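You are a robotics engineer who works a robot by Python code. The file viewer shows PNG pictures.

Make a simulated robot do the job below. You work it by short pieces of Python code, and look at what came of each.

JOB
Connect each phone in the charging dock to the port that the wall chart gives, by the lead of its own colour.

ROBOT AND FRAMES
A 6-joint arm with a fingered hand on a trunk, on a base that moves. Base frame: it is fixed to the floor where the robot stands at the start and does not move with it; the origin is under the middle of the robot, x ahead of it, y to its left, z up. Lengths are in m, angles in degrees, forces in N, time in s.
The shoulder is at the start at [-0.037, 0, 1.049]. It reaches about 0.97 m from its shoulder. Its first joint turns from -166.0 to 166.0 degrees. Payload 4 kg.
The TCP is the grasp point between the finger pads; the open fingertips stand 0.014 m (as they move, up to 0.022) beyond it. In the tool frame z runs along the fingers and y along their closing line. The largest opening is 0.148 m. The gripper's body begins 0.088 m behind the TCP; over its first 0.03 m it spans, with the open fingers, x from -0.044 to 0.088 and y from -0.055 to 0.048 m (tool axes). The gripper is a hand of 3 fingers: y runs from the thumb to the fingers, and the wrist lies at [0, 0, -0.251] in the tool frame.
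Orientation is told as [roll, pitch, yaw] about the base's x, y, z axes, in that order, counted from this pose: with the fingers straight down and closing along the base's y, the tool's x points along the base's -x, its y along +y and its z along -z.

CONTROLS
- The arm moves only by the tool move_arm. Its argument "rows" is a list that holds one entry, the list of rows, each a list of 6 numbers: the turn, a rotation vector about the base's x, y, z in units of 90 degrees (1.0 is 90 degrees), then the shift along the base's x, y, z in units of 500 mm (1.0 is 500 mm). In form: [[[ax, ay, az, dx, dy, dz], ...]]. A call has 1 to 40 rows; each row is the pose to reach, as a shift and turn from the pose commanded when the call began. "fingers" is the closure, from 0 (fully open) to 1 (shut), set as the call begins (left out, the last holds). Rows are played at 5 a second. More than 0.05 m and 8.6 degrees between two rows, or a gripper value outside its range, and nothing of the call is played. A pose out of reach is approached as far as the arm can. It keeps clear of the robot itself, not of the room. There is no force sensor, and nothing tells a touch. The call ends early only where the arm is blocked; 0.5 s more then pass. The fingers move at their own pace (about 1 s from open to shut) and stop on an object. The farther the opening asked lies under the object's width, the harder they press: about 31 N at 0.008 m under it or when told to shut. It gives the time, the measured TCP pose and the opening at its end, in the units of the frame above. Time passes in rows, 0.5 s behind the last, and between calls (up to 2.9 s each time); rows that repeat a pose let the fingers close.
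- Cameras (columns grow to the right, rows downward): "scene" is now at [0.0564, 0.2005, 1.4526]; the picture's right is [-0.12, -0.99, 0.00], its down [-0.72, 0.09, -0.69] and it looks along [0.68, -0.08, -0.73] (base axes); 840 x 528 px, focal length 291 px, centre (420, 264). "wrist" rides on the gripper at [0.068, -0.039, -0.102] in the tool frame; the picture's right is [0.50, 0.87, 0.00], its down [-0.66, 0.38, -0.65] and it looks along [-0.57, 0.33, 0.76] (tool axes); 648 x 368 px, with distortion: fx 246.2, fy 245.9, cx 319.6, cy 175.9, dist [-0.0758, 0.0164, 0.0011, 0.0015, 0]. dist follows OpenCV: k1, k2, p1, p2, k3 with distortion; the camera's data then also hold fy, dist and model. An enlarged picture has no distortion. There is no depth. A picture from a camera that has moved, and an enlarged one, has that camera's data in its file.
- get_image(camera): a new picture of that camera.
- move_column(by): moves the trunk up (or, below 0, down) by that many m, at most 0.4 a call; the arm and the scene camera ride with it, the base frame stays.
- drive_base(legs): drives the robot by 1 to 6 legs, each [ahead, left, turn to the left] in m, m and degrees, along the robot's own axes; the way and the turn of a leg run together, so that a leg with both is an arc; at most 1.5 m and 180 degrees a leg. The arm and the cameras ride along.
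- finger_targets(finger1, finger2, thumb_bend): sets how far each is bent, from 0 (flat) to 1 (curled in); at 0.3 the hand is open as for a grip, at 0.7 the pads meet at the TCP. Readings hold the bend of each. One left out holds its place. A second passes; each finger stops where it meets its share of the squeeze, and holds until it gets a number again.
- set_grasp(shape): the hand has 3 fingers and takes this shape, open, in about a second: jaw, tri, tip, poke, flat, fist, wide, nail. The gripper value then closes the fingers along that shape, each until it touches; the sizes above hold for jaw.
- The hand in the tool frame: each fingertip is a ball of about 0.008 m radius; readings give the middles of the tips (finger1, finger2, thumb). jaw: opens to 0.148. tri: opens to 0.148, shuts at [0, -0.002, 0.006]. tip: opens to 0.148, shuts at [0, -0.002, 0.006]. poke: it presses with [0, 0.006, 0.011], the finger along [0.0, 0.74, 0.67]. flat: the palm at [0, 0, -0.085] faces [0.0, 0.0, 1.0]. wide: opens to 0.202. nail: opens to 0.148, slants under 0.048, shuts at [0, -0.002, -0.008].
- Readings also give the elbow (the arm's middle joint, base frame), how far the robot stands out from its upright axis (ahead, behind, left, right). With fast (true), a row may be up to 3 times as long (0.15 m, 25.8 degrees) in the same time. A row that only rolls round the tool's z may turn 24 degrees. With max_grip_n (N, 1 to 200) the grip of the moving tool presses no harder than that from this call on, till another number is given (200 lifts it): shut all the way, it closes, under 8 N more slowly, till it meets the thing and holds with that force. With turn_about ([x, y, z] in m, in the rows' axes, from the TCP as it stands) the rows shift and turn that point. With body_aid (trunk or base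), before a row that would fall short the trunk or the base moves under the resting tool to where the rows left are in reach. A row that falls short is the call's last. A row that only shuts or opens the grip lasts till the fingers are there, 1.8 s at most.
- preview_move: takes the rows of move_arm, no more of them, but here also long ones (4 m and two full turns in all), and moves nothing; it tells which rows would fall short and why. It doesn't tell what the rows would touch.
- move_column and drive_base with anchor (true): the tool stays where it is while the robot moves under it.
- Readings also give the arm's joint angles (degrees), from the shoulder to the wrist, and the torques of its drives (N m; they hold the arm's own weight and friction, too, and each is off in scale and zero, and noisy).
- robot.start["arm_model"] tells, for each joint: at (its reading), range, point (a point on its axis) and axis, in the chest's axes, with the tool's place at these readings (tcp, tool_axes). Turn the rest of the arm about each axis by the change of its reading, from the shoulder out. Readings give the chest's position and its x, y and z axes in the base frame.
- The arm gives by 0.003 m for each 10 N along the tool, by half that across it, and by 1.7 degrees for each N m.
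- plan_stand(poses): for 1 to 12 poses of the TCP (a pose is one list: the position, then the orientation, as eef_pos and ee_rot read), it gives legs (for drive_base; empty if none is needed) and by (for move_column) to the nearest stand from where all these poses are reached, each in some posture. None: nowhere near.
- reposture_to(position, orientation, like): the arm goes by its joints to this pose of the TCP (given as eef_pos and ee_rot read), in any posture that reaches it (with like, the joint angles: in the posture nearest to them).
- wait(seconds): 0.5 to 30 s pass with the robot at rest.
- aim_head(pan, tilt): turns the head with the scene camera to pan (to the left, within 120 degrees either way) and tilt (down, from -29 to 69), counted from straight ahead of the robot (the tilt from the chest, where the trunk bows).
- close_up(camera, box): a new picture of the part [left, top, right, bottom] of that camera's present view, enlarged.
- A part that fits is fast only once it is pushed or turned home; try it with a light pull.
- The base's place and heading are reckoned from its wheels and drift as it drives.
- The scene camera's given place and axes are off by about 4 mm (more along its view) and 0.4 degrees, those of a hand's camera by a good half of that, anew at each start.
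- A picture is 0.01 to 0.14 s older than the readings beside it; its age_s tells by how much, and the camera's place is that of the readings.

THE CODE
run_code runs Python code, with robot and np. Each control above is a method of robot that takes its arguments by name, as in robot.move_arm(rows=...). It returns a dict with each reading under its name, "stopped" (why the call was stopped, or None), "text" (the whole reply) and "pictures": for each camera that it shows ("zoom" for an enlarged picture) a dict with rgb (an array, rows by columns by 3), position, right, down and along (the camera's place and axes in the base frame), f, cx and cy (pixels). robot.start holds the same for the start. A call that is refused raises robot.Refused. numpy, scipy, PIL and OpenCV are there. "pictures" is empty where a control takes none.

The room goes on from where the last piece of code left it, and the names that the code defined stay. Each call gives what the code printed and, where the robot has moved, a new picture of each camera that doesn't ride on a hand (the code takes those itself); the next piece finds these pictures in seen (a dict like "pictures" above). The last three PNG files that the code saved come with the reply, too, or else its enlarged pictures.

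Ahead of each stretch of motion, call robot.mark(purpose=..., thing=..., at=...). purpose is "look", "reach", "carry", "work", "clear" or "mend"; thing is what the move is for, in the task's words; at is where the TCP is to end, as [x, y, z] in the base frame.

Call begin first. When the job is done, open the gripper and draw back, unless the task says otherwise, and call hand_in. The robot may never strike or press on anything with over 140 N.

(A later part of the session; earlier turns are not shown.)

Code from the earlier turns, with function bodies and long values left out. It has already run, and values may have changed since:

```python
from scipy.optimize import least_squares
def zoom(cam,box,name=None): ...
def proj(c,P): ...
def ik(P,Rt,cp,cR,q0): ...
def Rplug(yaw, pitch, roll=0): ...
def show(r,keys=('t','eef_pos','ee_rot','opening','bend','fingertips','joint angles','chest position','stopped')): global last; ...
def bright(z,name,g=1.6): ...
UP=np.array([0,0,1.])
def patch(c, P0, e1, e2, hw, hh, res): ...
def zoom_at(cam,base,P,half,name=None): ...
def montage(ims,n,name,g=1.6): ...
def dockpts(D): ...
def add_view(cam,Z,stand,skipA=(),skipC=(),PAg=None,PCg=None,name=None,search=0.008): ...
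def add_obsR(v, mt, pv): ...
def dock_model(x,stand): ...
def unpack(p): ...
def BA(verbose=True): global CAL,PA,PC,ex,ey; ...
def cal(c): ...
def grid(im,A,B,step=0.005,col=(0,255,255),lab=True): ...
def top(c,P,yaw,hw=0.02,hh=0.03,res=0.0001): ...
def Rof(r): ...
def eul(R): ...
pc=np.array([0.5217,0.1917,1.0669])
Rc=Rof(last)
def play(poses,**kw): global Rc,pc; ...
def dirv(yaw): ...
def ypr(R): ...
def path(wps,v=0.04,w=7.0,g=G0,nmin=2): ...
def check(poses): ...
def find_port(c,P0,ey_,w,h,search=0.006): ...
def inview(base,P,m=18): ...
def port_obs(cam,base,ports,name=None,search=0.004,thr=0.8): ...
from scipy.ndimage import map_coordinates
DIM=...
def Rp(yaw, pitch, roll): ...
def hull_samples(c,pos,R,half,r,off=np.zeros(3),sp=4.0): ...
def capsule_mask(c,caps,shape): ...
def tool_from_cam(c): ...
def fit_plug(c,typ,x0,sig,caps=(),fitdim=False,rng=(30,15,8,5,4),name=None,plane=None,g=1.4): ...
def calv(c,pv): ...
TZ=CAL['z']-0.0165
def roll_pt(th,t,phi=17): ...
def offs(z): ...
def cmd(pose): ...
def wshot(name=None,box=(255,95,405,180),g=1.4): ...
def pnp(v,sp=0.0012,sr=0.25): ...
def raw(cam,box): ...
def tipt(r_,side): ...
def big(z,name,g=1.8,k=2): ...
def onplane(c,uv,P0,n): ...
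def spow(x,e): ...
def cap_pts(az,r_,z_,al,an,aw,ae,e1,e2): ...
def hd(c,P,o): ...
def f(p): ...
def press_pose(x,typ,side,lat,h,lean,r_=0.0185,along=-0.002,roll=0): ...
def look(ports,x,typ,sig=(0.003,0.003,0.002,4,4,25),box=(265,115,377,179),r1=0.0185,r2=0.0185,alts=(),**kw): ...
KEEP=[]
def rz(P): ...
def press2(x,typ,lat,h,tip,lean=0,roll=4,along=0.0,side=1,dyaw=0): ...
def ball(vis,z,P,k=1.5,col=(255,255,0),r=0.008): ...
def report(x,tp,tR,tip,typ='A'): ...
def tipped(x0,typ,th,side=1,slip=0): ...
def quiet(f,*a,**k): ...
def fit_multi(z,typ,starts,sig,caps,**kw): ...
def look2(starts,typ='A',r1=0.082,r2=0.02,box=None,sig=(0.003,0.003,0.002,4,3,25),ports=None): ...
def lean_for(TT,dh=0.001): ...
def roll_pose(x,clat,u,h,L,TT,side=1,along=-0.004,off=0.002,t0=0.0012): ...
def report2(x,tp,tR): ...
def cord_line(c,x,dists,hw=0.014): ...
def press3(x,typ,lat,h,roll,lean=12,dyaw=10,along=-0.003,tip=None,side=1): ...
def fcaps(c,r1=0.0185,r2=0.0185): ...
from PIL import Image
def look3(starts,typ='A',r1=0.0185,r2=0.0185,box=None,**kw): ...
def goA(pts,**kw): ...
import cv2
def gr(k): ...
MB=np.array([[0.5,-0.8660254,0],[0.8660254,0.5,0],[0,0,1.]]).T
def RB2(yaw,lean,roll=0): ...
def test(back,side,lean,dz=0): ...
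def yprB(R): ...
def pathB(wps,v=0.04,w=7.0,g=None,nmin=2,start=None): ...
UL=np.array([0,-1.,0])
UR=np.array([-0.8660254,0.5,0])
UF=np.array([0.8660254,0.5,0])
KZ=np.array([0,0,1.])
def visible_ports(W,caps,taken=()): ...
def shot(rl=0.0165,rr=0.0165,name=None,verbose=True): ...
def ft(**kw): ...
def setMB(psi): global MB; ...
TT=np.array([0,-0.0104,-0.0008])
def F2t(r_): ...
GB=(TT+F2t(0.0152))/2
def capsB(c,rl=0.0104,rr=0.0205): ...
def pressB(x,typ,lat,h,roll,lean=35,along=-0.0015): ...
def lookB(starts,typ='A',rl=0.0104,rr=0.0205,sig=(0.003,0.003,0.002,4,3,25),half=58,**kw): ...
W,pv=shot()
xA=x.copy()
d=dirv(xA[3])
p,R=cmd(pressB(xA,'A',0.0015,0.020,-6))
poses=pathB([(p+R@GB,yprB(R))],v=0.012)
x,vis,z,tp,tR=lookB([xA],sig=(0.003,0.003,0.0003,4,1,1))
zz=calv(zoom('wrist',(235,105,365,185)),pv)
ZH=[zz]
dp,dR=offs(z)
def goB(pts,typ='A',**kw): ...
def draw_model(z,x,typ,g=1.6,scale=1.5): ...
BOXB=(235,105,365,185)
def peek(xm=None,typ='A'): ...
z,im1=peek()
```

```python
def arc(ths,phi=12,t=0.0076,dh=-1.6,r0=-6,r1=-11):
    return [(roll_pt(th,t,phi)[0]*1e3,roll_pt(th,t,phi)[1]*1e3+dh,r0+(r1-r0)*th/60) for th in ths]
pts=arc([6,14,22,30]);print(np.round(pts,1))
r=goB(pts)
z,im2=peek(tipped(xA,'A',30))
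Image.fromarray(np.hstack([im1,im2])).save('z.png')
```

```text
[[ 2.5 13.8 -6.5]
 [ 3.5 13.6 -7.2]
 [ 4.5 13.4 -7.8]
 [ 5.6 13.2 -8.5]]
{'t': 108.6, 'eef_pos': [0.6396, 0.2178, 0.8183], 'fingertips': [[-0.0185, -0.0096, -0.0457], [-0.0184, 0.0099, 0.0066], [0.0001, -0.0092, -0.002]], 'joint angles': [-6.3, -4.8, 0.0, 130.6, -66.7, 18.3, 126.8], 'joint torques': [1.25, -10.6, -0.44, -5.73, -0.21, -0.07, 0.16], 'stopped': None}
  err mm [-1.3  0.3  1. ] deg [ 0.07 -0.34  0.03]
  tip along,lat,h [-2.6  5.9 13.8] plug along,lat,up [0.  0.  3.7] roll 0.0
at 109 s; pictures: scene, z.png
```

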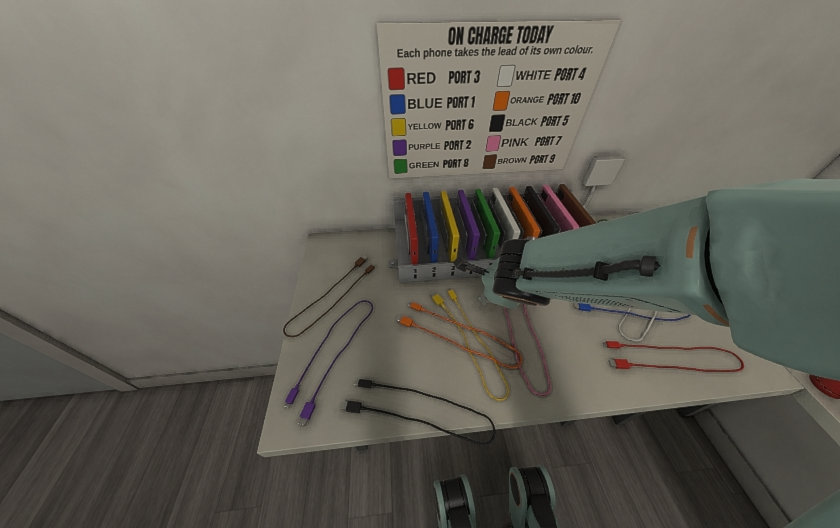

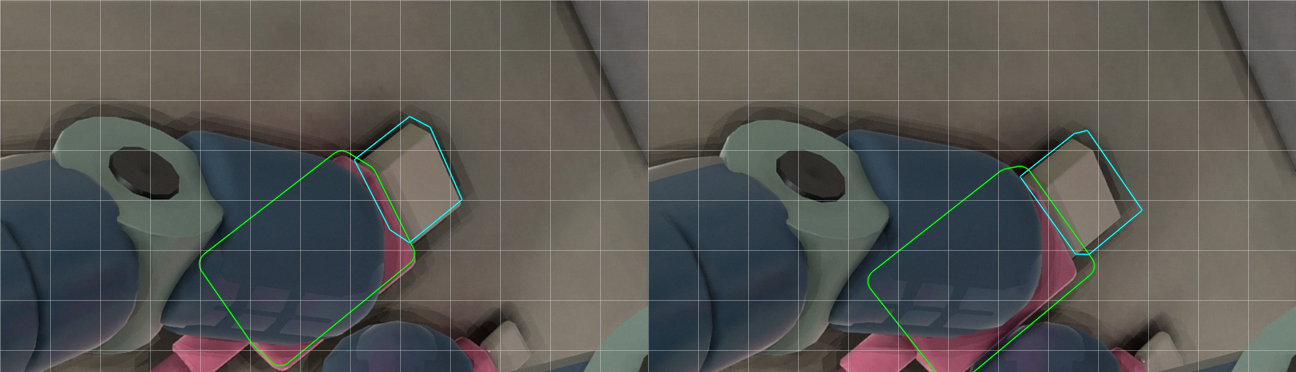

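```python
TT=np.array([0,-0.0104,0.0005]);GB=(TT+F2t(0.0152))/2
def capsB(c,rl=0.0104,rr=0.0205,dz=0.0):
    tp,tR=tool_from_cam(c);caps=[]
    t=UL*(rl+0.0012)+KZ*(0.0012+dz);d_=UL*(rl+0.0215)-KZ*(0.0098-dz/2);p=UL*(0.046+(rl-0.0104)*0.55)-KZ*0.041
    caps+=[(t,d_,0.0106),(d_,p,0.012),(p,UL*0.033-KZ*0.095,0.014)]
    u,r_=UR,rr;I=lambda a:np.interp(r_,[0.008,0.0188,0.043,0.082],a)
    t=u*(r_+0.0015)+KZ*0.0055;d_=u*I([0.025,0.0348,0.0557,0.0765])+KZ*I([-0.010,-0.0112,-0.0129,-0.0168]);p=u*I([0.042,0.048,0.061,0.0646])+KZ*I([-0.039,-0.0413,-0.0465,-0.049])
    caps+=[(t,d_,0.0106),(d_,p,0.012),(p,u*0.033-KZ*0.095,0.014)]
    P=lambda r_,z_:UF*r_+KZ*z_
    caps+=[(P(-0.0207,-0.0457),P(-0.002,-0.037),0.0105),(P(-0.002,-0.037),P(0.025,-0.043),0.0115),(P(0.025,-0.043),P(0.035,-0.095),0.014)]
    return [(tp+tR@a,tp+tR@b,r) for a,b,r in caps]
def ray_box(o,P,c,h):
    # does the segment o->P (local frame) pass through the box before reaching P
    D=P-o;D=np.where(abs(D)<1e-12,1e-12,D);t1=(c-h-o)/D;t2=(c+h-o)/D
    tn=np.minimum(t1,t2).max(1);tf=np.maximum(t1,t2).min(1)
    return (tn<tf)&(tn<1-0.0004/np.linalg.norm(D,axis=1))&(tf>0)
def ray_caps(o,P,caps):
    hit=np.zeros(len(P),bool)
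    if not len(P): return hit
    L=np.linalg.norm(P-o,axis=1)[:,None];u=(P-o)/L;t=np.linspace(0.25,1,50)[None,:]*L
    X=o+u[:,None]*t[...,None]
    for a,b,r_ in caps:
        q=np.clip((X-a)@(b-a)/((b-a)@(b-a)),0,1)[...,None]
        hit|=(np.linalg.norm(X-a-q*(b-a),axis=2)<r_).any(1)
    return hit
RLF=(0.00275,0.008)
def model_samples(c,x,typ,caps,inserted=0.0):
    D=DIM[typ];R=Rp(*x[3:6]);half=np.array([D['L'],D['W'],D['T']])/2;o=R.T@(np.array(c['position'])-x[:3])
    Ss,Ns,n,hv=hull_samples(c,x[:3],R,half,D['r'])
    Pb=Ss*(half-D['r'])+Ns*D['r']
    mh=np.array([D['ml'],D['mw'],D['mt']])/2;mc=np.array([half[0]+mh[0],0,0])
    rc=np.array([-half[0]-0.012,0,0]);rh=np.array([0.012,0.003,0.003])
    ok=~ray_box(o,Pb,mc,mh+0.0003)&~ray_box(o,Pb,rc,rh)
    P=[Pb[ok]];N=[n[ok]];Wt=[np.ones(ok.sum())];K=[np.zeros(ok.sum())]
    def add(Pl,dl,w,kind):
        uv=proj(c,x[:3]+Pl@R.T);uv2=proj(c,x[:3]+(Pl+dl*1e-4)@R.T);t=uv2-uv;t/=np.linalg.norm(t,axis=1)[:,None]+1e-12
        ok=~ray_box(o,Pl,np.zeros(3),half+0.0001)
        P.append(Pl[ok]);N.append(np.c_[t[:,1],-t[:,0]][ok]);Wt.append(np.full(ok.sum(),w));K.append(np.full(ok.sum(),kind))
    for ax in range(3):
        a1,a2=[a for a in range(3) if a!=ax]
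        for s1 in(-1,1):
            for s2 in(-1,1):
                if ax!=0 and s1==-1: continue
                f1=s1*(o[a1]-mc[a1])>mh[a1];f2=s2*(o[a2]-mc[a2])>mh[a2]
                if not(f1 or f2): continue
                if typ=='C' and ax==0 and f1 and f2: continue
                m=max(2,int(2*mh[ax]/0.0006));t=np.linspace(-1,1,m+2)[1:-1]*mh[ax]
                Pl=np.zeros((m,3));Pl[:,ax]=t;Pl[:,a1]=s1*mh[a1];Pl[:,a2]=s2*mh[a2];Pl+=mc
                if typ=='C' and ax==0:
                    v=np.array([0,-o[2],o[1]]);v/=np.linalg.norm(v);cc=np.array([0,s1*(mh[1]-0.001),s2*(mh[2]-0.001)]);v*=np.sign(v@cc)
                    Pl[:,1:]=(cc+v*0.001)[1:]
                Pl=Pl[Pl[:,0]<half[0]+D['ml']-inserted+1e-6]
                if len(Pl): add(Pl,np.eye(3)[ax],0.5 if(f1 and f2) else 0.8,1)
    v=np.array([0,-o[2],o[1]]);v/=np.linalg.norm(v)
    for sg in(-1,1):
        t=np.linspace(0.001,RLF[1]-0.001,8);add(np.array([-half[0],0,0])-t[:,None]*np.eye(3)[0]+sg*v*RLF[0],np.eye(3)[0],0.8,2)
    P,N,Wt,K=map(np.concatenate,(P,N,Wt,K))
    ok=~ray_caps(np.array(c['position']),x[:3]+P@R.T,caps)
    return P[ok],N[ok],Wt[ok],K[ok]
def fit2(c,typ,x0,sig,caps=(),rng=(16,9,5,3),extra=None,inserted=0.0,xs=None):
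    lab=cv2.cvtColor(cv2.GaussianBlur(c['rgb'].astype(np.float32)/255,(0,0),1.2),cv2.COLOR_RGB2Lab)*np.array([1,1.6,1.6],np.float32)
    x0=np.array(x0,float);x=x0.copy() if xs is None else np.array(xs,float);sig=np.array(sig,float);H,Wd=lab.shape[:2]
    for N in rng:
        P,n,wt,K=model_samples(c,x,typ,caps,inserted)
        pts=lambda x:proj(c,x[:3]+P@Rp(*x[3:6]).T)
        uv=pts(x);t=np.arange(-N-3,N+3.01,0.5)
        tg=np.c_[-n[:,1],n[:,0]];prof=0
        for o_ in(-2,0,2):
            Pn=uv[:,None]+n[:,None]*t[None,:,None]-0.5+tg[:,None]*o_
            prof=prof+np.stack([map_coordinates(lab[...,k],[Pn[...,1],Pn[...,0]],order=1,mode='nearest') for k in range(3)],-1)/3
        gr=np.linalg.norm(prof[:,6:]-prof[:,:-6],axis=2);tt=t[3:-3]
        gw=np.sqrt(gr)*np.exp(-0.5*(tt/(N*1.1))**2)
        pk=np.zeros_like(gr,bool);pk[:,1:-1]=(gr[:,1:-1]>=gr[:,2:])&(gr[:,1:-1]>=gr[:,:-2])
        j=np.clip((gw*pk).argmax(1),1,len(tt)-2);ii=np.arange(len(j))
        y0,y1,y2=gr[ii,j-1],gr[ii,j],gr[ii,j+1];dj=np.clip((y0-y2)/(2*(y0-2*y1+y2)-1e-9),-1,1)
        e=uv+n*(tt[j]+0.5*dj)[:,None]
        ins=(uv[:,0]>3)&(uv[:,0]<Wd-3)&(uv[:,1]>3)&(uv[:,1]<H-3)
        ok=ins&(y1>1.2)&pk[ii,j];w=np.clip(y1/5,0.3,1)*ok*wt
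        def f(x):
            r=[((pts(x)-e)*n).sum(1)*w,(x-x0)/sig]
            if extra is not None: r.append(extra(x))
            return np.concatenate(r)
        def loss(z):
            rho=np.empty((3,len(z)));k=len(e);s2=max(0.8,N/6.)**2
            rho[0]=z;rho[1]=1;rho[2]=0;tq=1+z[:k]/s2;rho[0,:k]=s2*np.log(tq);rho[1,:k]=1/tq;rho[2,:k]=-1/tq**2/s2
            return rho
        s_=least_squares(f,x,x_scale=np.r_[[1e-4]*3,[0.3]*3],loss=loss,max_nfev=25);x=s_.x
    rs=((pts(x)-e)*n).sum(1);good=ok&(abs(rs)<1.0)
    sc=(np.clip(y1/6,0,1)*good*np.exp(-rs**2)).sum()-0.7*(ins&~good).sum()-0.5*(s_.fun[len(e):]**2).sum()
    sd=np.sqrt(np.abs(np.diag(np.linalg.pinv(s_.jac.T@s_.jac))))
    return dict(x=x,sc=sc,n=int(ins.sum()),inl=int(good.sum()),sd=sd,e=e,good=good,uv=pts(x),ins=ins)
def fitM(c,typ,starts,sig,caps=(),name='f.png',x0=None,g=1.7,**kw):
    res=[]
    for st in starts:
        try: res.append(fit2(c,typ,st if x0 is None else x0,sig,caps,xs=st,**kw))
        except Exception as e: print('fit failed',e)
    res.sort(key=lambda q:-q['sc']);b=res[0];x=b['x']
    print('fit',typ,np.round(x[:3],4),np.round(x[3:],1),'inl %d/%d sc %.0f'%(b['inl'],b['n'],b['sc']),'sd',np.round(b['sd'][:3]*1e3,2),np.round(b['sd'][3:],1),'| others',[(round(q['sc']),round(q['x'][5])) for q in res[1:4]])
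    vis=draw_model(c,x,typ,g)
    for p,gd,i_ in zip(b['uv'],b['good'],b['ins']):
        if i_: cv2.circle(vis,tuple(np.round(p*1.5-0.5).astype(int)),2,(255,255,0) if gd else (255,0,0),-1)
    if name: Image.fromarray(vis).save(name)
    return x,vis
def ontable(typ,sg=0.0002):
    D=DIM[typ];h=np.array([D['L'],D['W'],D['T']])/2-D['r']
    return lambda x:np.array([(x[2]-(abs(Rp(*x[3:6])[2])@h+D['r'])-(TZ-0.0002))/sg])
vs=[]
for zz in ZH[-2:]:
    x,vis=fitM(zz,'A',[tipped(xA,'A',t,slip=sl) for t in (0,12,25) for sl in (0,-0.002)],(0.003,0.003,0.003,4,2,25),capsB(zz,dz=-0.002),extra=ontable('A'));vs.append(vis)
    tp,tR=tool_from_cam(zz);report(x,tp,tR,TT)
Image.fromarray(np.hstack(vs)).save('f.png')
```

```text
fit A [0.638  0.2119 0.8028] [15.2 -0.8 -0. ] inl 95/112 sc 63 sd [0.09 0.13 0.17] [0.4 0.5 0.6] | others [(62, 0), (62, 0), (-15, -17)]
  tip along,lat,h [-1.   1.3 13.5] plug along,lat,up [-0.2 -0.9  3.6] roll -0.0
fit A [0.6378 0.2129 0.8028] [15.7 -0.7 -0.1] inl 97/115 sc 63 sd [0.12 0.15 0.19] [0.3 0.3 0.6] | others [(63, 0), (62, 0), (62, 0)]
  tip along,lat,h [-1.8  5.8 12.7] plug along,lat,up [-0.2  0.1  3.6] roll -0.1
at 109 s; pictures: f.png
```

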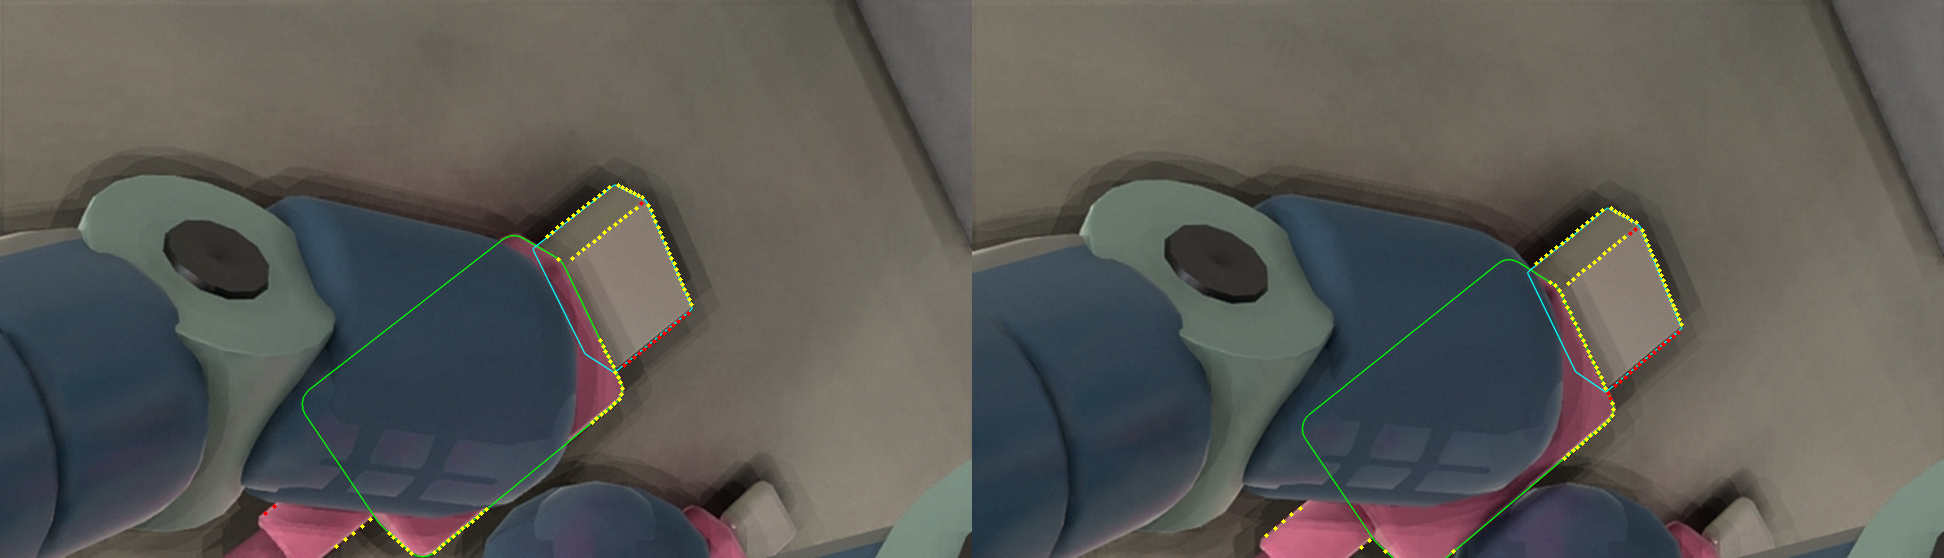

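```python
xA=x.copy();xA[4:]=0;xA[2]=TZ+0.0037;d=dirv(xA[3]);s=np.cross(UP,d)
def peek2(ths=(0,12,25,40),typ='A',dz=-0.002,rr=0.0205,slips=(0,-0.002)):
    W,pv=shot(verbose=False);z=calv(zoom('wrist',BOXB),pv);tp,tR=tool_from_cam(z);ZH.append(z)
    x,vis=fitM(z,typ,[tipped(xA,typ,t,slip=sl) for t in ths for sl in slips],(0.003,0.003,0.003,4,2,25),capsB(z,rr=rr,dz=dz),extra=ontable(typ))
    report(x,tp,tR,TT,typ);return x,z
def rot2(a,b,th):
    t=np.radians(th);return a*np.cos(t)+b*np.sin(t),-a*np.sin(t)+b*np.cos(t)
pts=[(5.5,15.5,-7),(3.5,17.5,-6),(2.2,17,-6),(2.2,14.5,-6),(2.4,12.8,-6)]+[(*rot2(2.9,12.8,t),-6-t) for t in (3,7,11,15)]
print(np.round(pts,1))
r=goB(pts);x,z=peek2()
```

```text
[[  5.5  15.5  -7. ]
 [  3.5  17.5  -6. ]
 [  2.2  17.   -6. ]
 [  2.2  14.5  -6. ]
 [  2.4  12.8  -6. ]
 [  3.6  12.6  -9. ]
 [  4.4  12.4 -13. ]
 [  5.3  12.  -17. ]
 [  6.1  11.6 -21. ]]
{'t': 110.9, 'eef_pos': [0.6381, 0.2191, 0.8179], 'fingertips': [[-0.0185, -0.0096, -0.0457], [-0.0184, 0.0099, 0.0066], [0.0003, -0.0088, -0.0034]], 'joint angles': [-13.8, -1.6, 0.0, 128.7, -74.1, 33.5, 131.8], 'joint torques': [0.56, -12.28, -0.48, -5.76, -0.4, 0.14, 0.19], 'stopped': None}
  err mm [-1.3 -0.2 -0.4] deg [ 0.16  0.08 -0.08]
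fit A [0.6379 0.2113 0.8025] [15.8 -0.4  0. ] inl 95/128 sc 52 sd [0.13 0.2  0.16] [0.4 0.2 0.5] | others [(51, 0), (50, 0), (49, 0)]
  tip along,lat,h [-2.5  6.3 11.4] plug along,lat,up [-0.3 -1.6  3.3] roll 0.0
at 111 s; pictures: scene, f.png
```

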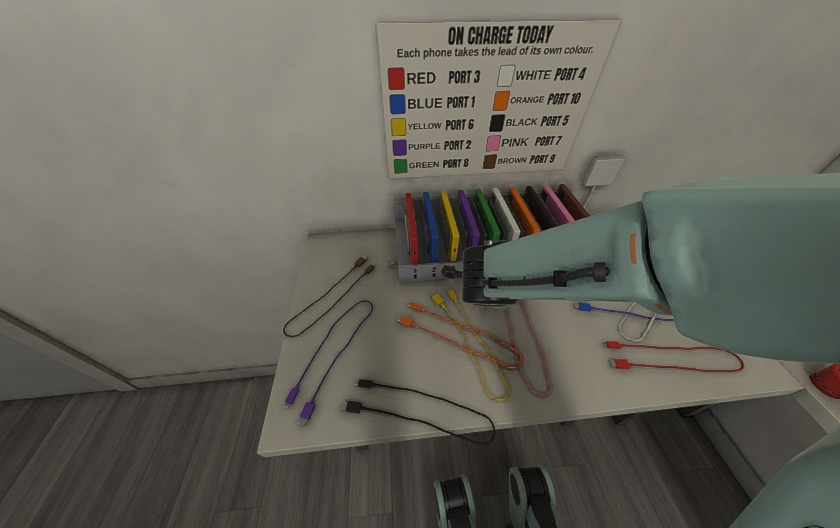

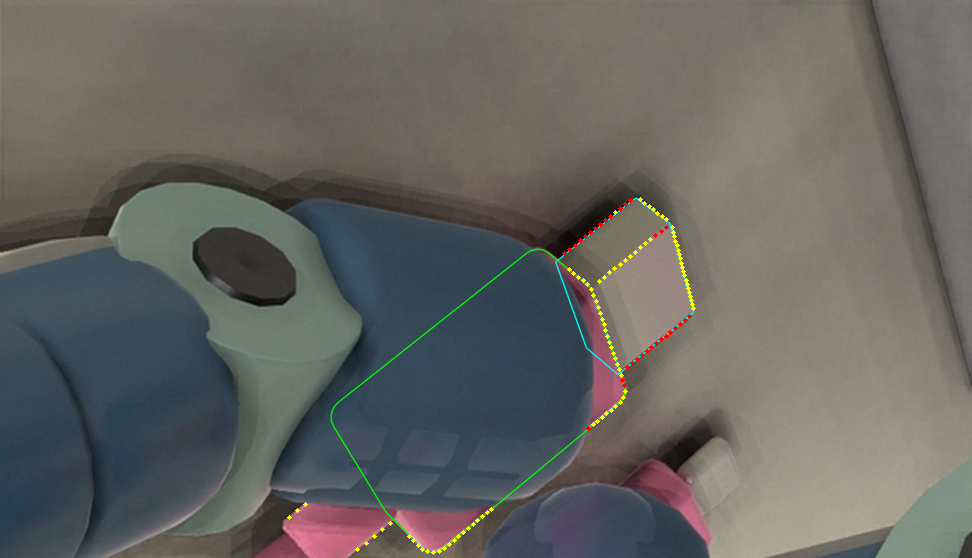

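```python
xA=x.copy();xA[4:]=0;xA[2]=TZ+0.0037;d=dirv(xA[3]);s=np.cross(UP,d)
P0=pc+Rc@GB
setMB(38);RF=0.0175;TF=F2t(RF)
def pressR(x,typ,lat,h,roll,lean=30,along=-0.0015):
    d=dirv(x[3]);s=-np.cross(UP,d)
    B=np.array([x[0],x[1],TZ])+d*along+s*(DIM[typ]['W']/2-0.0001+lat)+UP*h
    R=RB2(x[3],lean,roll);return B-R@TF,R
def reportR(x,tp,tR,typ='A'):
    B=tp+tR@TF-xA[:3];T=tp+tR@np.array([0,-0.016,0.0008])-xA[:3];w=DIM[typ]['W']/2
    print('  F2 along,lat,h',np.round(np.array([B@d,-B@s-w,B[2]+xA[2]-TZ])*1e3,1),'thumb',np.round(np.array([T@d,-T@s-w,T[2]+xA[2]-TZ])*1e3,1),'plug along,right,up',np.round(np.array([(x[:3]-xA[:3])@d,-(x[:3]-xA[:3])@s,x[2]-TZ])*1e3,1),'roll',round(x[5],1))
def peekR(ths=(0,15,30,45),typ='A',rl=0.016,rr=None,slips=(0,-0.002)):
    W,pv=shot(verbose=False);z=calv(zoom('wrist',BOXB),pv);tp,tR=tool_from_cam(z);ZH.append(z)
    x,vis=fitM(z,typ,[tipped(xA,typ,t,side=-1,slip=sl) for t in ths for sl in slips],(0.003,0.003,0.003,4,2,25),capsB(z,rl=rl,rr=rr or RF),extra=ontable(typ))
    reportR(x,tp,tR,typ);return x,z
p,R=cmd(pressR(xA,'A',0.003,0.0205,-11.5))
poses=pathB([(P0+UP*0.009,(yprB(Rc)+yprB(R))/2),(p+R@GB,yprB(R))],v=0.008);check(poses)
robot.mark(purpose='reach',thing='pink lead, big plug',at=list(map(float,p)))
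r=play(poses)
r=ft(finger2=0.657,thumb_bend=0.62)
x,z=peekR((0,))
```

```text
rows 4 end [ -7.  -4. 126. -49.  26. 106.] min|J5| 26 max step [2. 1. 1. 9. 3. 9.] ikerr 0.0
{'t': 112.0, 'eef_pos': [0.6368, 0.2167, 0.8259], 'fingertips': [[-0.0185, -0.0096, -0.0457], [-0.0184, 0.0099, 0.0066], [-0.0002, -0.0108, 0.0001]], 'joint angles': [-7.7, -4.3, 0.0, 126.1, -49.6, 26.0, 106.8], 'joint torques': [0.96, -11.98, -0.45, -6.83, -0.16, -0.14, 0.14], 'stopped': None}
  err mm [-1.3  0.3  0.8] deg [-0.04 -0.08 -0.06]
{'t': 112.9, 'bend': [1.0, 0.65, 0.63], 'fingertips': [[-0.0185, -0.0096, -0.0457], [-0.0143, 0.0092, 0.0062], [-0.0003, -0.0164, -0.0002]], 'opening': 0.0345, 'stopped': None}
fit A [0.6381 0.2112 0.8029] [15.8 -0.6 -0.4] inl 129/161 sc 88 sd [0.09 0.13 0.15] [0.3 0.3 0.5] | others [(87, 0)]
  F2 along,lat,h [-2.1  2.9 20.5] thumb [ -7.3 -25.9  17.1] plug along,right,up [0.1 0.1 3.7] roll -0.4
at 113 s; pictures: scene, f.png
```

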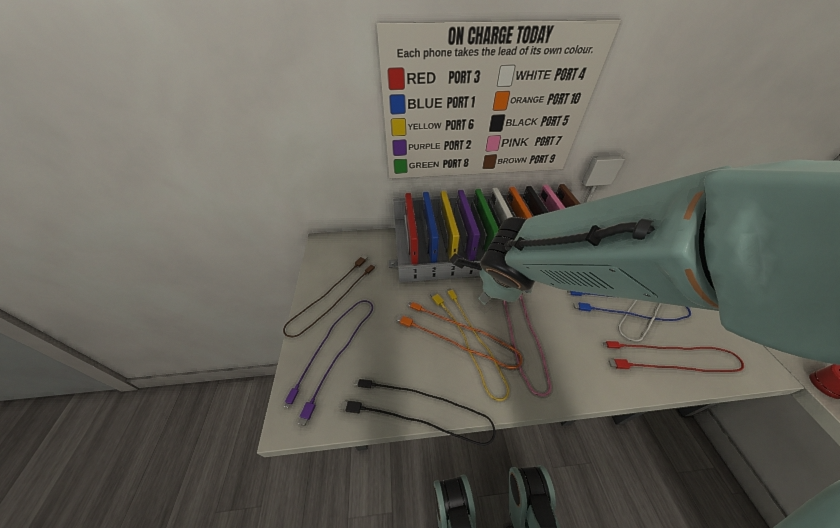

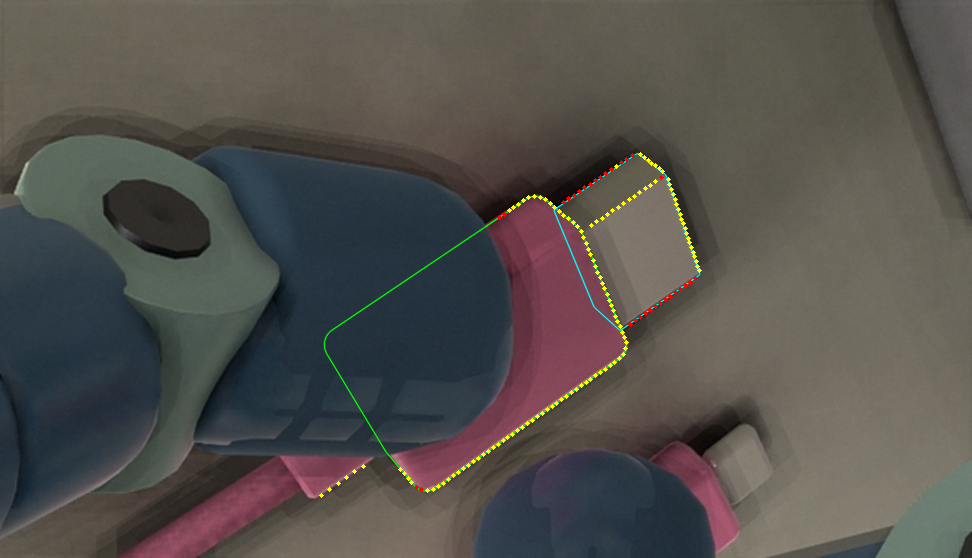

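```python
dp,dR=offs(z)
def goR(pts,typ='A',**kw):
    poses=[cmd(pressR(xA,typ,a*1e-3,b*1e-3,r,**kw)) for a,b,r in pts]
    robot.mark(purpose='work',thing='pink lead, big plug: tip it onto its edge',at=list(map(float,poses[-1][0])))
    return play(poses)
r=goR([(3,17,-11.5),(3,14.5,-11.5),(3,13,-11.5)]);x,z=peekR((0,12))
```

```text
{'t': 114.0, 'eef_pos': [0.6373, 0.2169, 0.8183], 'fingertips': [[-0.0185, -0.0096, -0.0457], [-0.014, 0.0087, 0.0062], [-0.0003, -0.0164, -0.0002]], 'joint angles': [-7.6, -3.4, 0.0, 126.5, -51.6, 25.3, 108.9], 'joint torques': [0.08, -11.36, -0.48, -5.79, 0.09, -0.16, 0.08], 'stopped': None}
  err mm [-1.4  0.4  0.7] deg [-0.17 -0.11  0.07]
fit A [0.6381 0.2114 0.8028] [15.8 -0.5 -0.4] inl 113/145 sc 69 sd [0.09 0.13 0.15] [0.3 0.3 0.5] | others [(69, 0), (-36, 12), (-43, 21)]
  F2 along,lat,h [-1.6  2.9 13.7] thumb [ -6.8 -25.8  10.2] plug along,right,up [ 0.2 -0.   3.6] roll -0.4
at 114 s; pictures: scene, f.png
```

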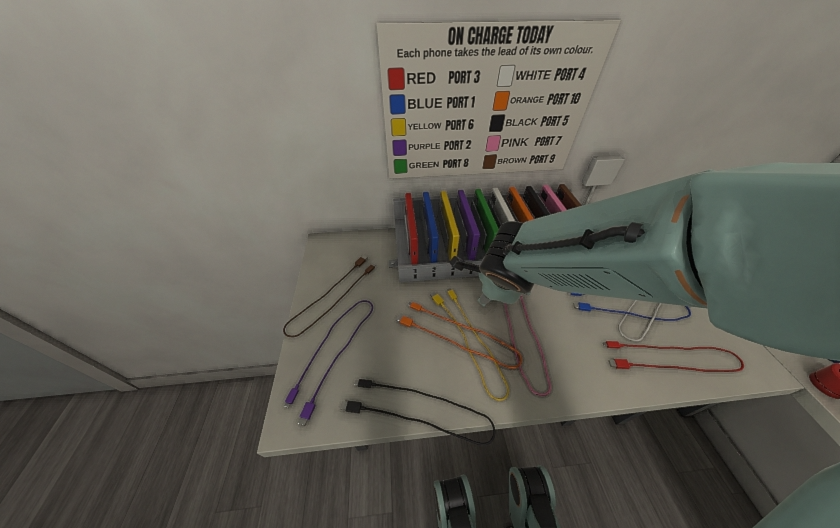

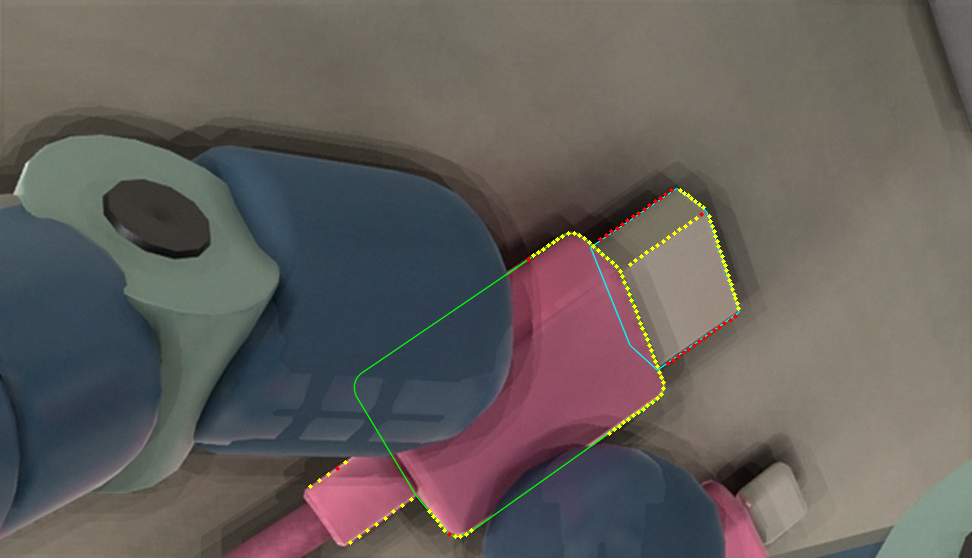

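```python
pts=arc([8,17,26,35],phi=22,dh=-2.1,r0=-11.5,r1=-7);print(np.round(pts,1))
r=goR(pts);x,z=peekR((0,12,25,38))
```

```text
[[  4.1  12.8 -10.9]
 [  5.2  12.6 -10.2]
 [  6.3  12.2  -9.6]
 [  7.5  11.7  -8.9]]
{'t': 115.3, 'eef_pos': [0.6398, 0.2118, 0.8178], 'fingertips': [[-0.0185, -0.0096, -0.0457], [-0.0168, 0.0086, 0.0055], [-0.0004, -0.0152, -0.0019]], 'joint angles': [-5.2, -4.0, 0.0, 126.9, -46.2, 22.0, 103.6], 'joint torques': [0.68, -12.43, -0.45, -6.41, -0.12, -0.14, 0.11], 'stopped': None}
  err mm [-0.2 -0.2  0.7] deg [-0.18 -0.03 -0.07]
fit A [0.6392 0.2105 0.8029] [18.4 -0.6 -1. ] inl 120/153 sc 74 sd [0.08 0.11 0.14] [0.3 0.3 0.5] | others [(74, -1), (74, -1), (-17, 24)]
  F2 along,lat,h [-1.3  7.4 12. ] thumb [ -6.4 -21.5   9.9] plug along,right,up [1.  1.2 3.7] roll -1.0
at 115 s; pictures: scene, f.png
```

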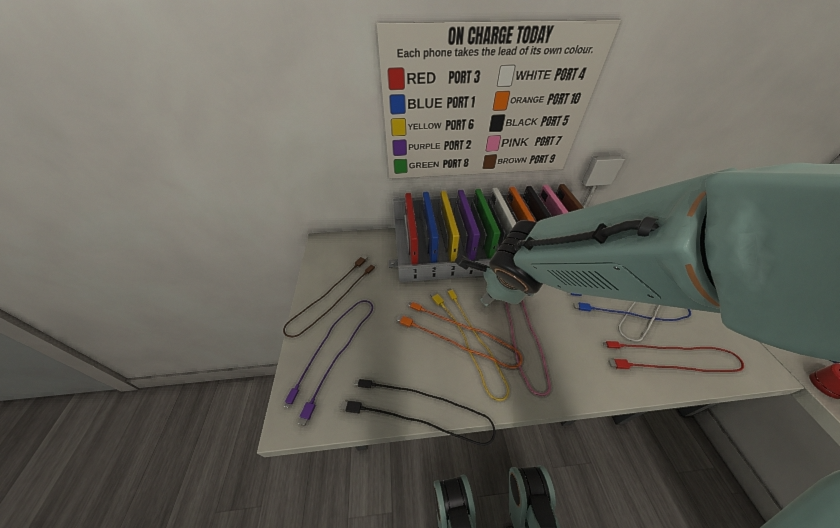

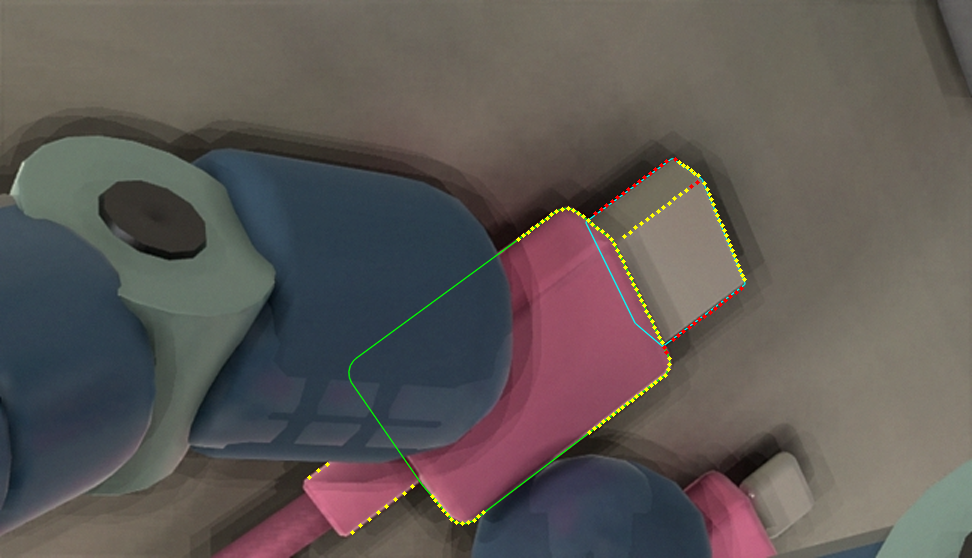

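```python
r=ft(thumb_bend=0.575)
xA=x.copy();xA[4:]=0;xA[2]=TZ+0.0037;d=dirv(xA[3]);s=np.cross(UP,d)
r=goR([(6.5,14.5,-8),(4,17.5,-8),(2.6,17,-8),(2.6,14.5,-8),(2.6,12.8,-8)],lean=26);x,z=peekR((0,12),rl=0.023)
va=Image.open('f.png').copy()
r=goR([(3.4,12.6,-8),(4.2,12.4,-8)],lean=26);x,z=peekR((0,8,16),rl=0.023)
Image.fromarray(np.hstack([np.array(va),np.array(Image.open('f.png'))])).save('f.png')
```

```text
{'t': 116.7, 'bend': [1.0, 0.65, 0.58], 'fingertips': [[-0.0185, -0.0096, -0.0457], [-0.0149, 0.0091, 0.0065], [-0.0001, -0.0236, -0.0027]], 'opening': 0.0348, 'stopped': None}
{'t': 118.2, 'eef_pos': [0.639, 0.2167, 0.8195], 'fingertips': [[-0.0185, -0.0096, -0.0457], [-0.0149, 0.0091, 0.0065], [0.0, -0.0239, -0.0009]], 'joint angles': [-4.2, -3.3, 0.0, 123.9, -32.3, 24.6, 87.6], 'joint torques': [0.62, -11.43, -0.16, -6.0, 0.11, -0.19, 0.19], 'stopped': None}
  err mm [-1.2  0.8  1.3] deg [-0.27 -0.32 -0.08]
fit A [0.6392 0.2113 0.8029] [17.7 -0.7 -0.5] inl 136/168 sc 92 sd [0.07 0.1  0.14] [0.3 0.3 0.5] | others [(91, 0), (-32, 26), (-38, 8)]
  F2 along,lat,h [-1.6  2.4 13.8] thumb [ -6.5 -26.6  12.3] plug along,right,up [ 0.3 -0.7  3.7] roll -0.5
{'t': 119.1, 'eef_pos': [0.6379, 0.2144, 0.8192], 'fingertips': [[-0.0185, -0.0096, -0.0457], [-0.0161, 0.0078, 0.0056], [0.0, -0.0239, -0.0009]], 'joint angles': [-4.0, -3.4, 0.0, 124.0, -32.2, 24.4, 87.3], 'joint torques': [0.47, -10.71, -0.3, -5.21, 0.08, -0.16, 0.2], 'stopped': None}
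  err mm [-2.8  0.   1.4] deg [-0.32 -0.4  -0.1 ]
fit A [0.639  0.2112 0.8029] [17.6 -0.7 -0.6] inl 136/169 sc 92 sd [0.07 0.1  0.14] [0.3 0.3 0.5] | others [(92, -1), (-21, 8), (-32, 27)]
  F2 along,lat,h [-1.6  3.4 13.8] thumb [ -6.5 -25.5  12.4] plug along,right,up [ 0.1 -0.8  3.7] roll -0.6
at 119 s; pictures: scene, f.png
```

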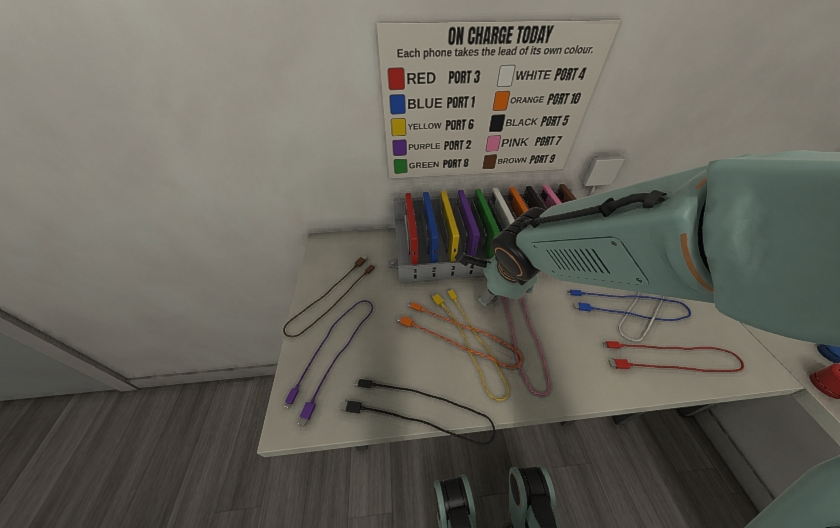

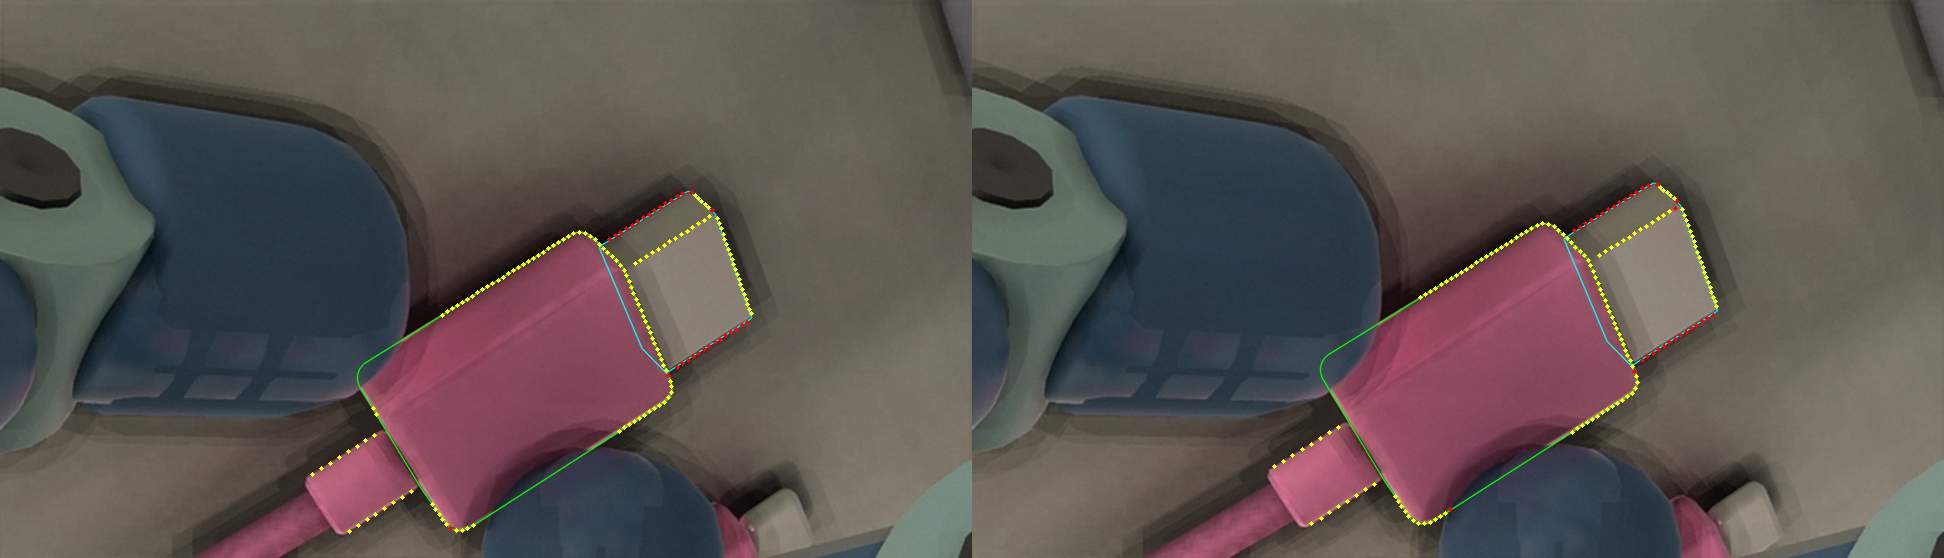

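```python
vs=[]
for pts in ([(4.9,12.3,-8),(5.6,12.2,-8)],[(6.3,12.1,-8),(7.0,12.0,-8)]):
    r=goR(pts,lean=26);x,z=peekR((0,8,16,25),rl=0.023);vs.append(np.array(Image.open('f.png')))
Image.fromarray(np.hstack(vs)).save('f.png')
```

```text
{'t': 119.7, 'eef_pos': [0.6387, 0.2155, 0.8175], 'fingertips': [[-0.0185, -0.0096, -0.0457], [-0.0141, 0.0088, 0.0056], [0.0, -0.0239, -0.0009]], 'joint angles': [-3.8, -3.3, 0.0, 124.1, -32.0, 24.2, 87.1], 'joint torques': [0.76, -12.62, -0.48, -6.56, -0.06, -0.22, 0.13], 'stopped': None}
  err mm [-2.4  2.5 -0.1] deg [-0.27 -0.32 -0.08]
fit A [0.6383 0.2124 0.8029] [18.2 -0.6 -0.7] inl 145/177 sc 101 sd [0.07 0.1  0.13] [0.3 0.3 0.4] | others [(-31, 8), (-34, 10), (-35, 0)]
  F2 along,lat,h [-1.7  4.5 12.5] thumb [ -6.6 -24.5  11. ] plug along,right,up [-0.2 -2.1  3.7] roll -0.7
{'t': 120.3, 'eef_pos': [0.6391, 0.2119, 0.8182], 'fingertips': [[-0.0185, -0.0096, -0.0457], [-0.0141, 0.0088, 0.0056], [0.0, -0.0239, -0.0009]], 'joint angles': [-3.5, -3.3, 0.0, 124.1, -31.7, 24.0, 86.6], 'joint torques': [0.91, -12.71, -0.33, -6.58, -0.08, -0.21, 0.11], 'stopped': None}
  err mm [-2.4  0.2  0.8] deg [-0.14 -0.28  0.05]
fit A [0.6384 0.2124 0.8029] [18.2 -0.6 -0.5] inl 156/189 sc 111 sd [0.07 0.1  0.13] [0.3 0.3 0.4] | others [(-37, 9), (-37, 10), (-41, 9)]
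  F2 along,lat,h [-1.7  6.2 12.4] thumb [ -6.6 -22.7  11. ] plug along,right,up [-0.1 -2.1  3.7] roll -0.5
at 120 s; pictures: scene, f.png
```

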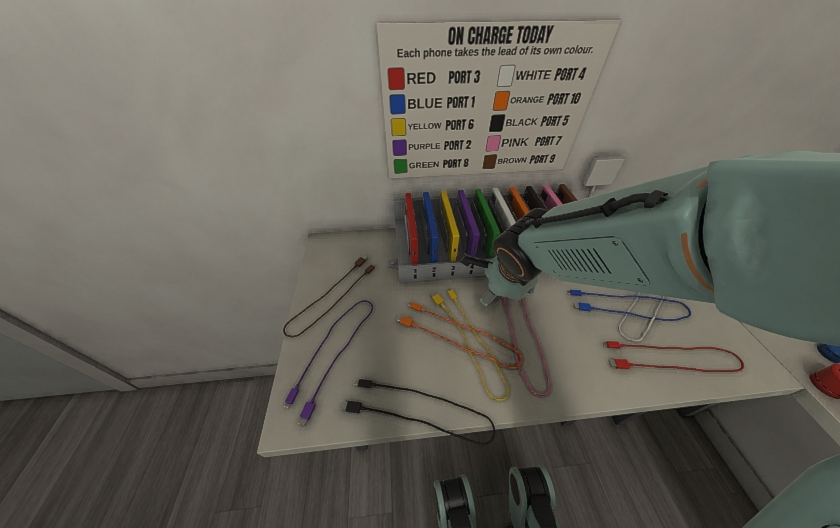

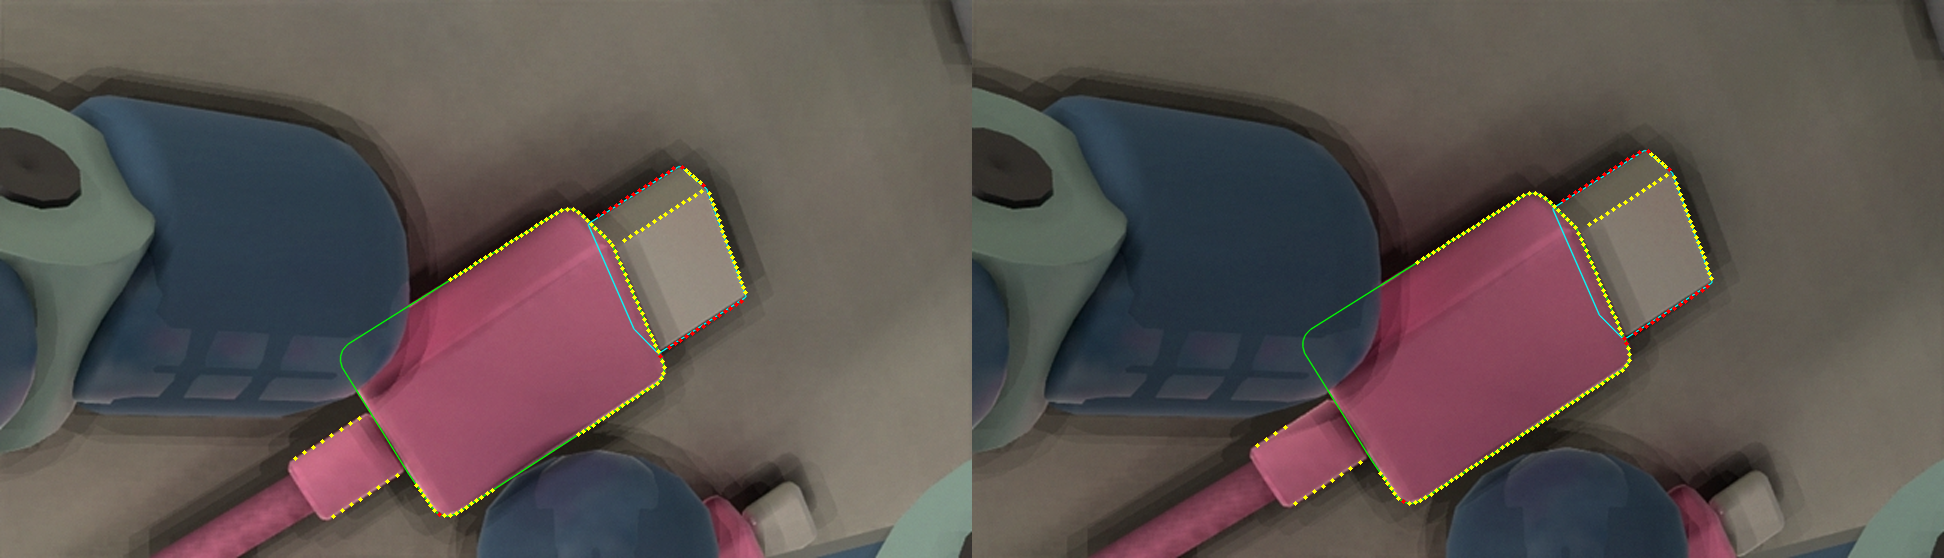

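```python
DIM['A']['mw']=0.0118
def Tt(r_): return UL*r_+KZ*0.0006
setMB(34);GW=(Tt(0.0155)+F2t(0.020))/2;GB=GW
xA=x.copy();xA[4:]=0;xA[2]=TZ+0.0037;d=dirv(xA[3]);s=np.cross(UP,d)
dp,dR=offs(z)
def pinch_pose(x,h,lean=30,roll=-7,along=-0.003,g=None):
    R=RB2(x[3],lean,roll);P=np.r_[x[:2],TZ+h]+dirv(x[3])*along
    return P-R@(GW if g is None else g),R
r=ft(finger2=0.61,thumb_bend=0.59)
p,R=cmd(pinch_pose(xA,0.0108))
poses=pathB([(p+R@GB,yprB(R))],v=0.004);check(poses)
robot.mark(purpose='reach',thing='pink lead, big plug',at=list(map(float,p)))
r=play(poses)
def peekH(starts,typ='A',rl=0.0155,rr=0.020,sig=(0.003,0.003,0.003,5,5,10),extra=None,box=None,**kw):
    W,pv=shot(rl,rr,verbose=False);z=calv(zoom('wrist',box or BOXB),pv);tp,tR=tool_from_cam(z);ZH.append(z)
    x,vis=fitM(z,typ,starts,sig,capsB(z,rl=rl,rr=rr),extra=extra,**kw)
    Rl=Rp(*x[3:6])
    print('  in plug frame: thumb',np.round(Rl.T@(tp+tR@Tt(rl)-x[:3])*1e3,1),'F2',np.round(Rl.T@(tp+tR@F2t(rr)-x[:3])*1e3,1),'| heights',np.round([(tp+tR@Tt(rl))[2]*1e3-TZ*1e3,(tp+tR@F2t(rr))[2]*1e3-TZ*1e3,x[2]*1e3-TZ*1e3],1))
    return x,z
x,z=peekH([xA],rl=0.021,rr=0.0255,extra=ontable('A'))
```

```text
{'t': 121.2, 'bend': [1.0, 0.61, 0.6], 'fingertips': [[-0.0185, -0.0096, -0.0457], [-0.0219, 0.0135, 0.006], [0.0006, -0.0203, -0.0012]], 'opening': 0.0347, 'stopped': None}
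rows 3 end [ -3.  -4. 127. -37.  18.  96.] min|J5| 18 max step [0. 0. 1. 3. 2. 5.] ikerr 0.0
{'t': 122.1, 'eef_pos': [0.6394, 0.2147, 0.8178], 'fingertips': [[-0.0185, -0.0096, -0.0457], [-0.0219, 0.0135, 0.006], [0.0006, -0.0203, -0.0012]], 'joint angles': [-3.1, -4.4, 0.0, 127.1, -37.4, 18.6, 96.3], 'joint torques': [1.52, -12.2, -0.42, -6.54, -0.1, -0.23, 0.15], 'stopped': None}
  err mm [-2.3  0.3  0.8] deg [-0.01  0.19  0.27]
fit A [0.6383 0.2124 0.8029] [18.2 -0.7 -0.7] inl 170/184 sc 134 sd [0.07 0.09 0.13] [0.3 0.3 0.4] | others []
  in plug frame: thumb [-7.3 19.7  5.3] F2 [ -4.2 -20.8   5.9] | heights [8.9 9.9 3.7]
at 122 s; pictures: scene, f.png
```

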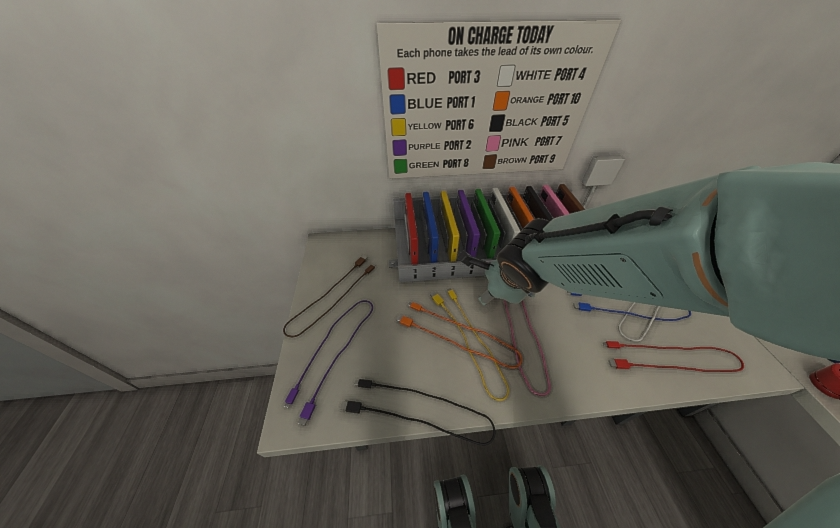

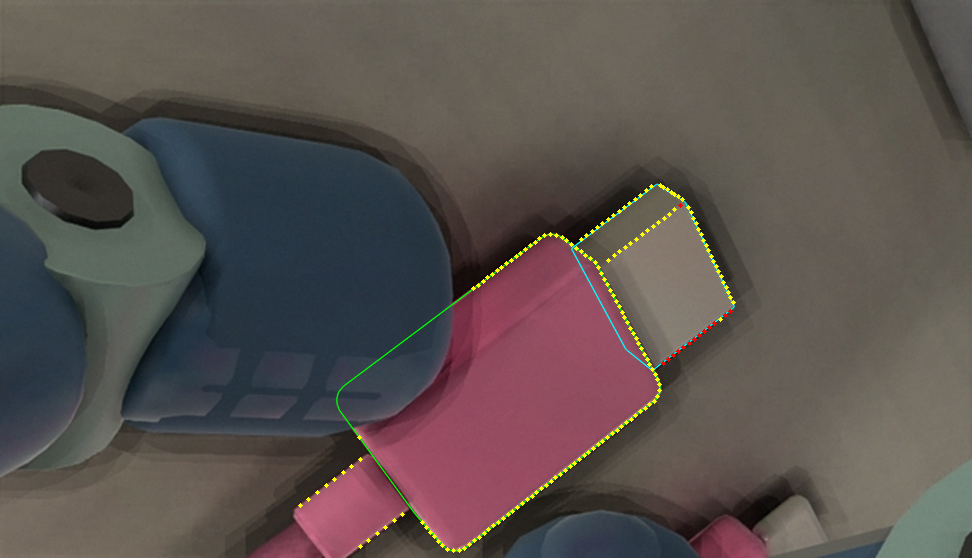

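```python
robot.mark(purpose='reach',thing='pink lead, big plug',at=list(map(float,pc)))
r=ft(finger2=0.67,thumb_bend=0.65)
x,z=peekH([x])
```

```text
{'t': 123.2, 'bend': [1.0, 0.64, 0.65], 'fingertips': [[-0.0185, -0.0096, -0.0457], [-0.013, 0.0113, 0.0082], [0.0001, -0.0114, -0.0015]], 'opening': 0.032, 'stopped': None}
fit A [0.6376 0.2166 0.8077] [ 21.6   5.6 -22.3] inl 49/189 sc -72 sd [0.21 0.28 0.39] [1.2 1.4 2.4] | others []
  in plug frame: thumb [-4.1  8.9  8. ] F2 [ -3.5 -19.7  -4.3] | heights [12.1 11.6  8.5]
at 123 s; pictures: scene, f.png
```

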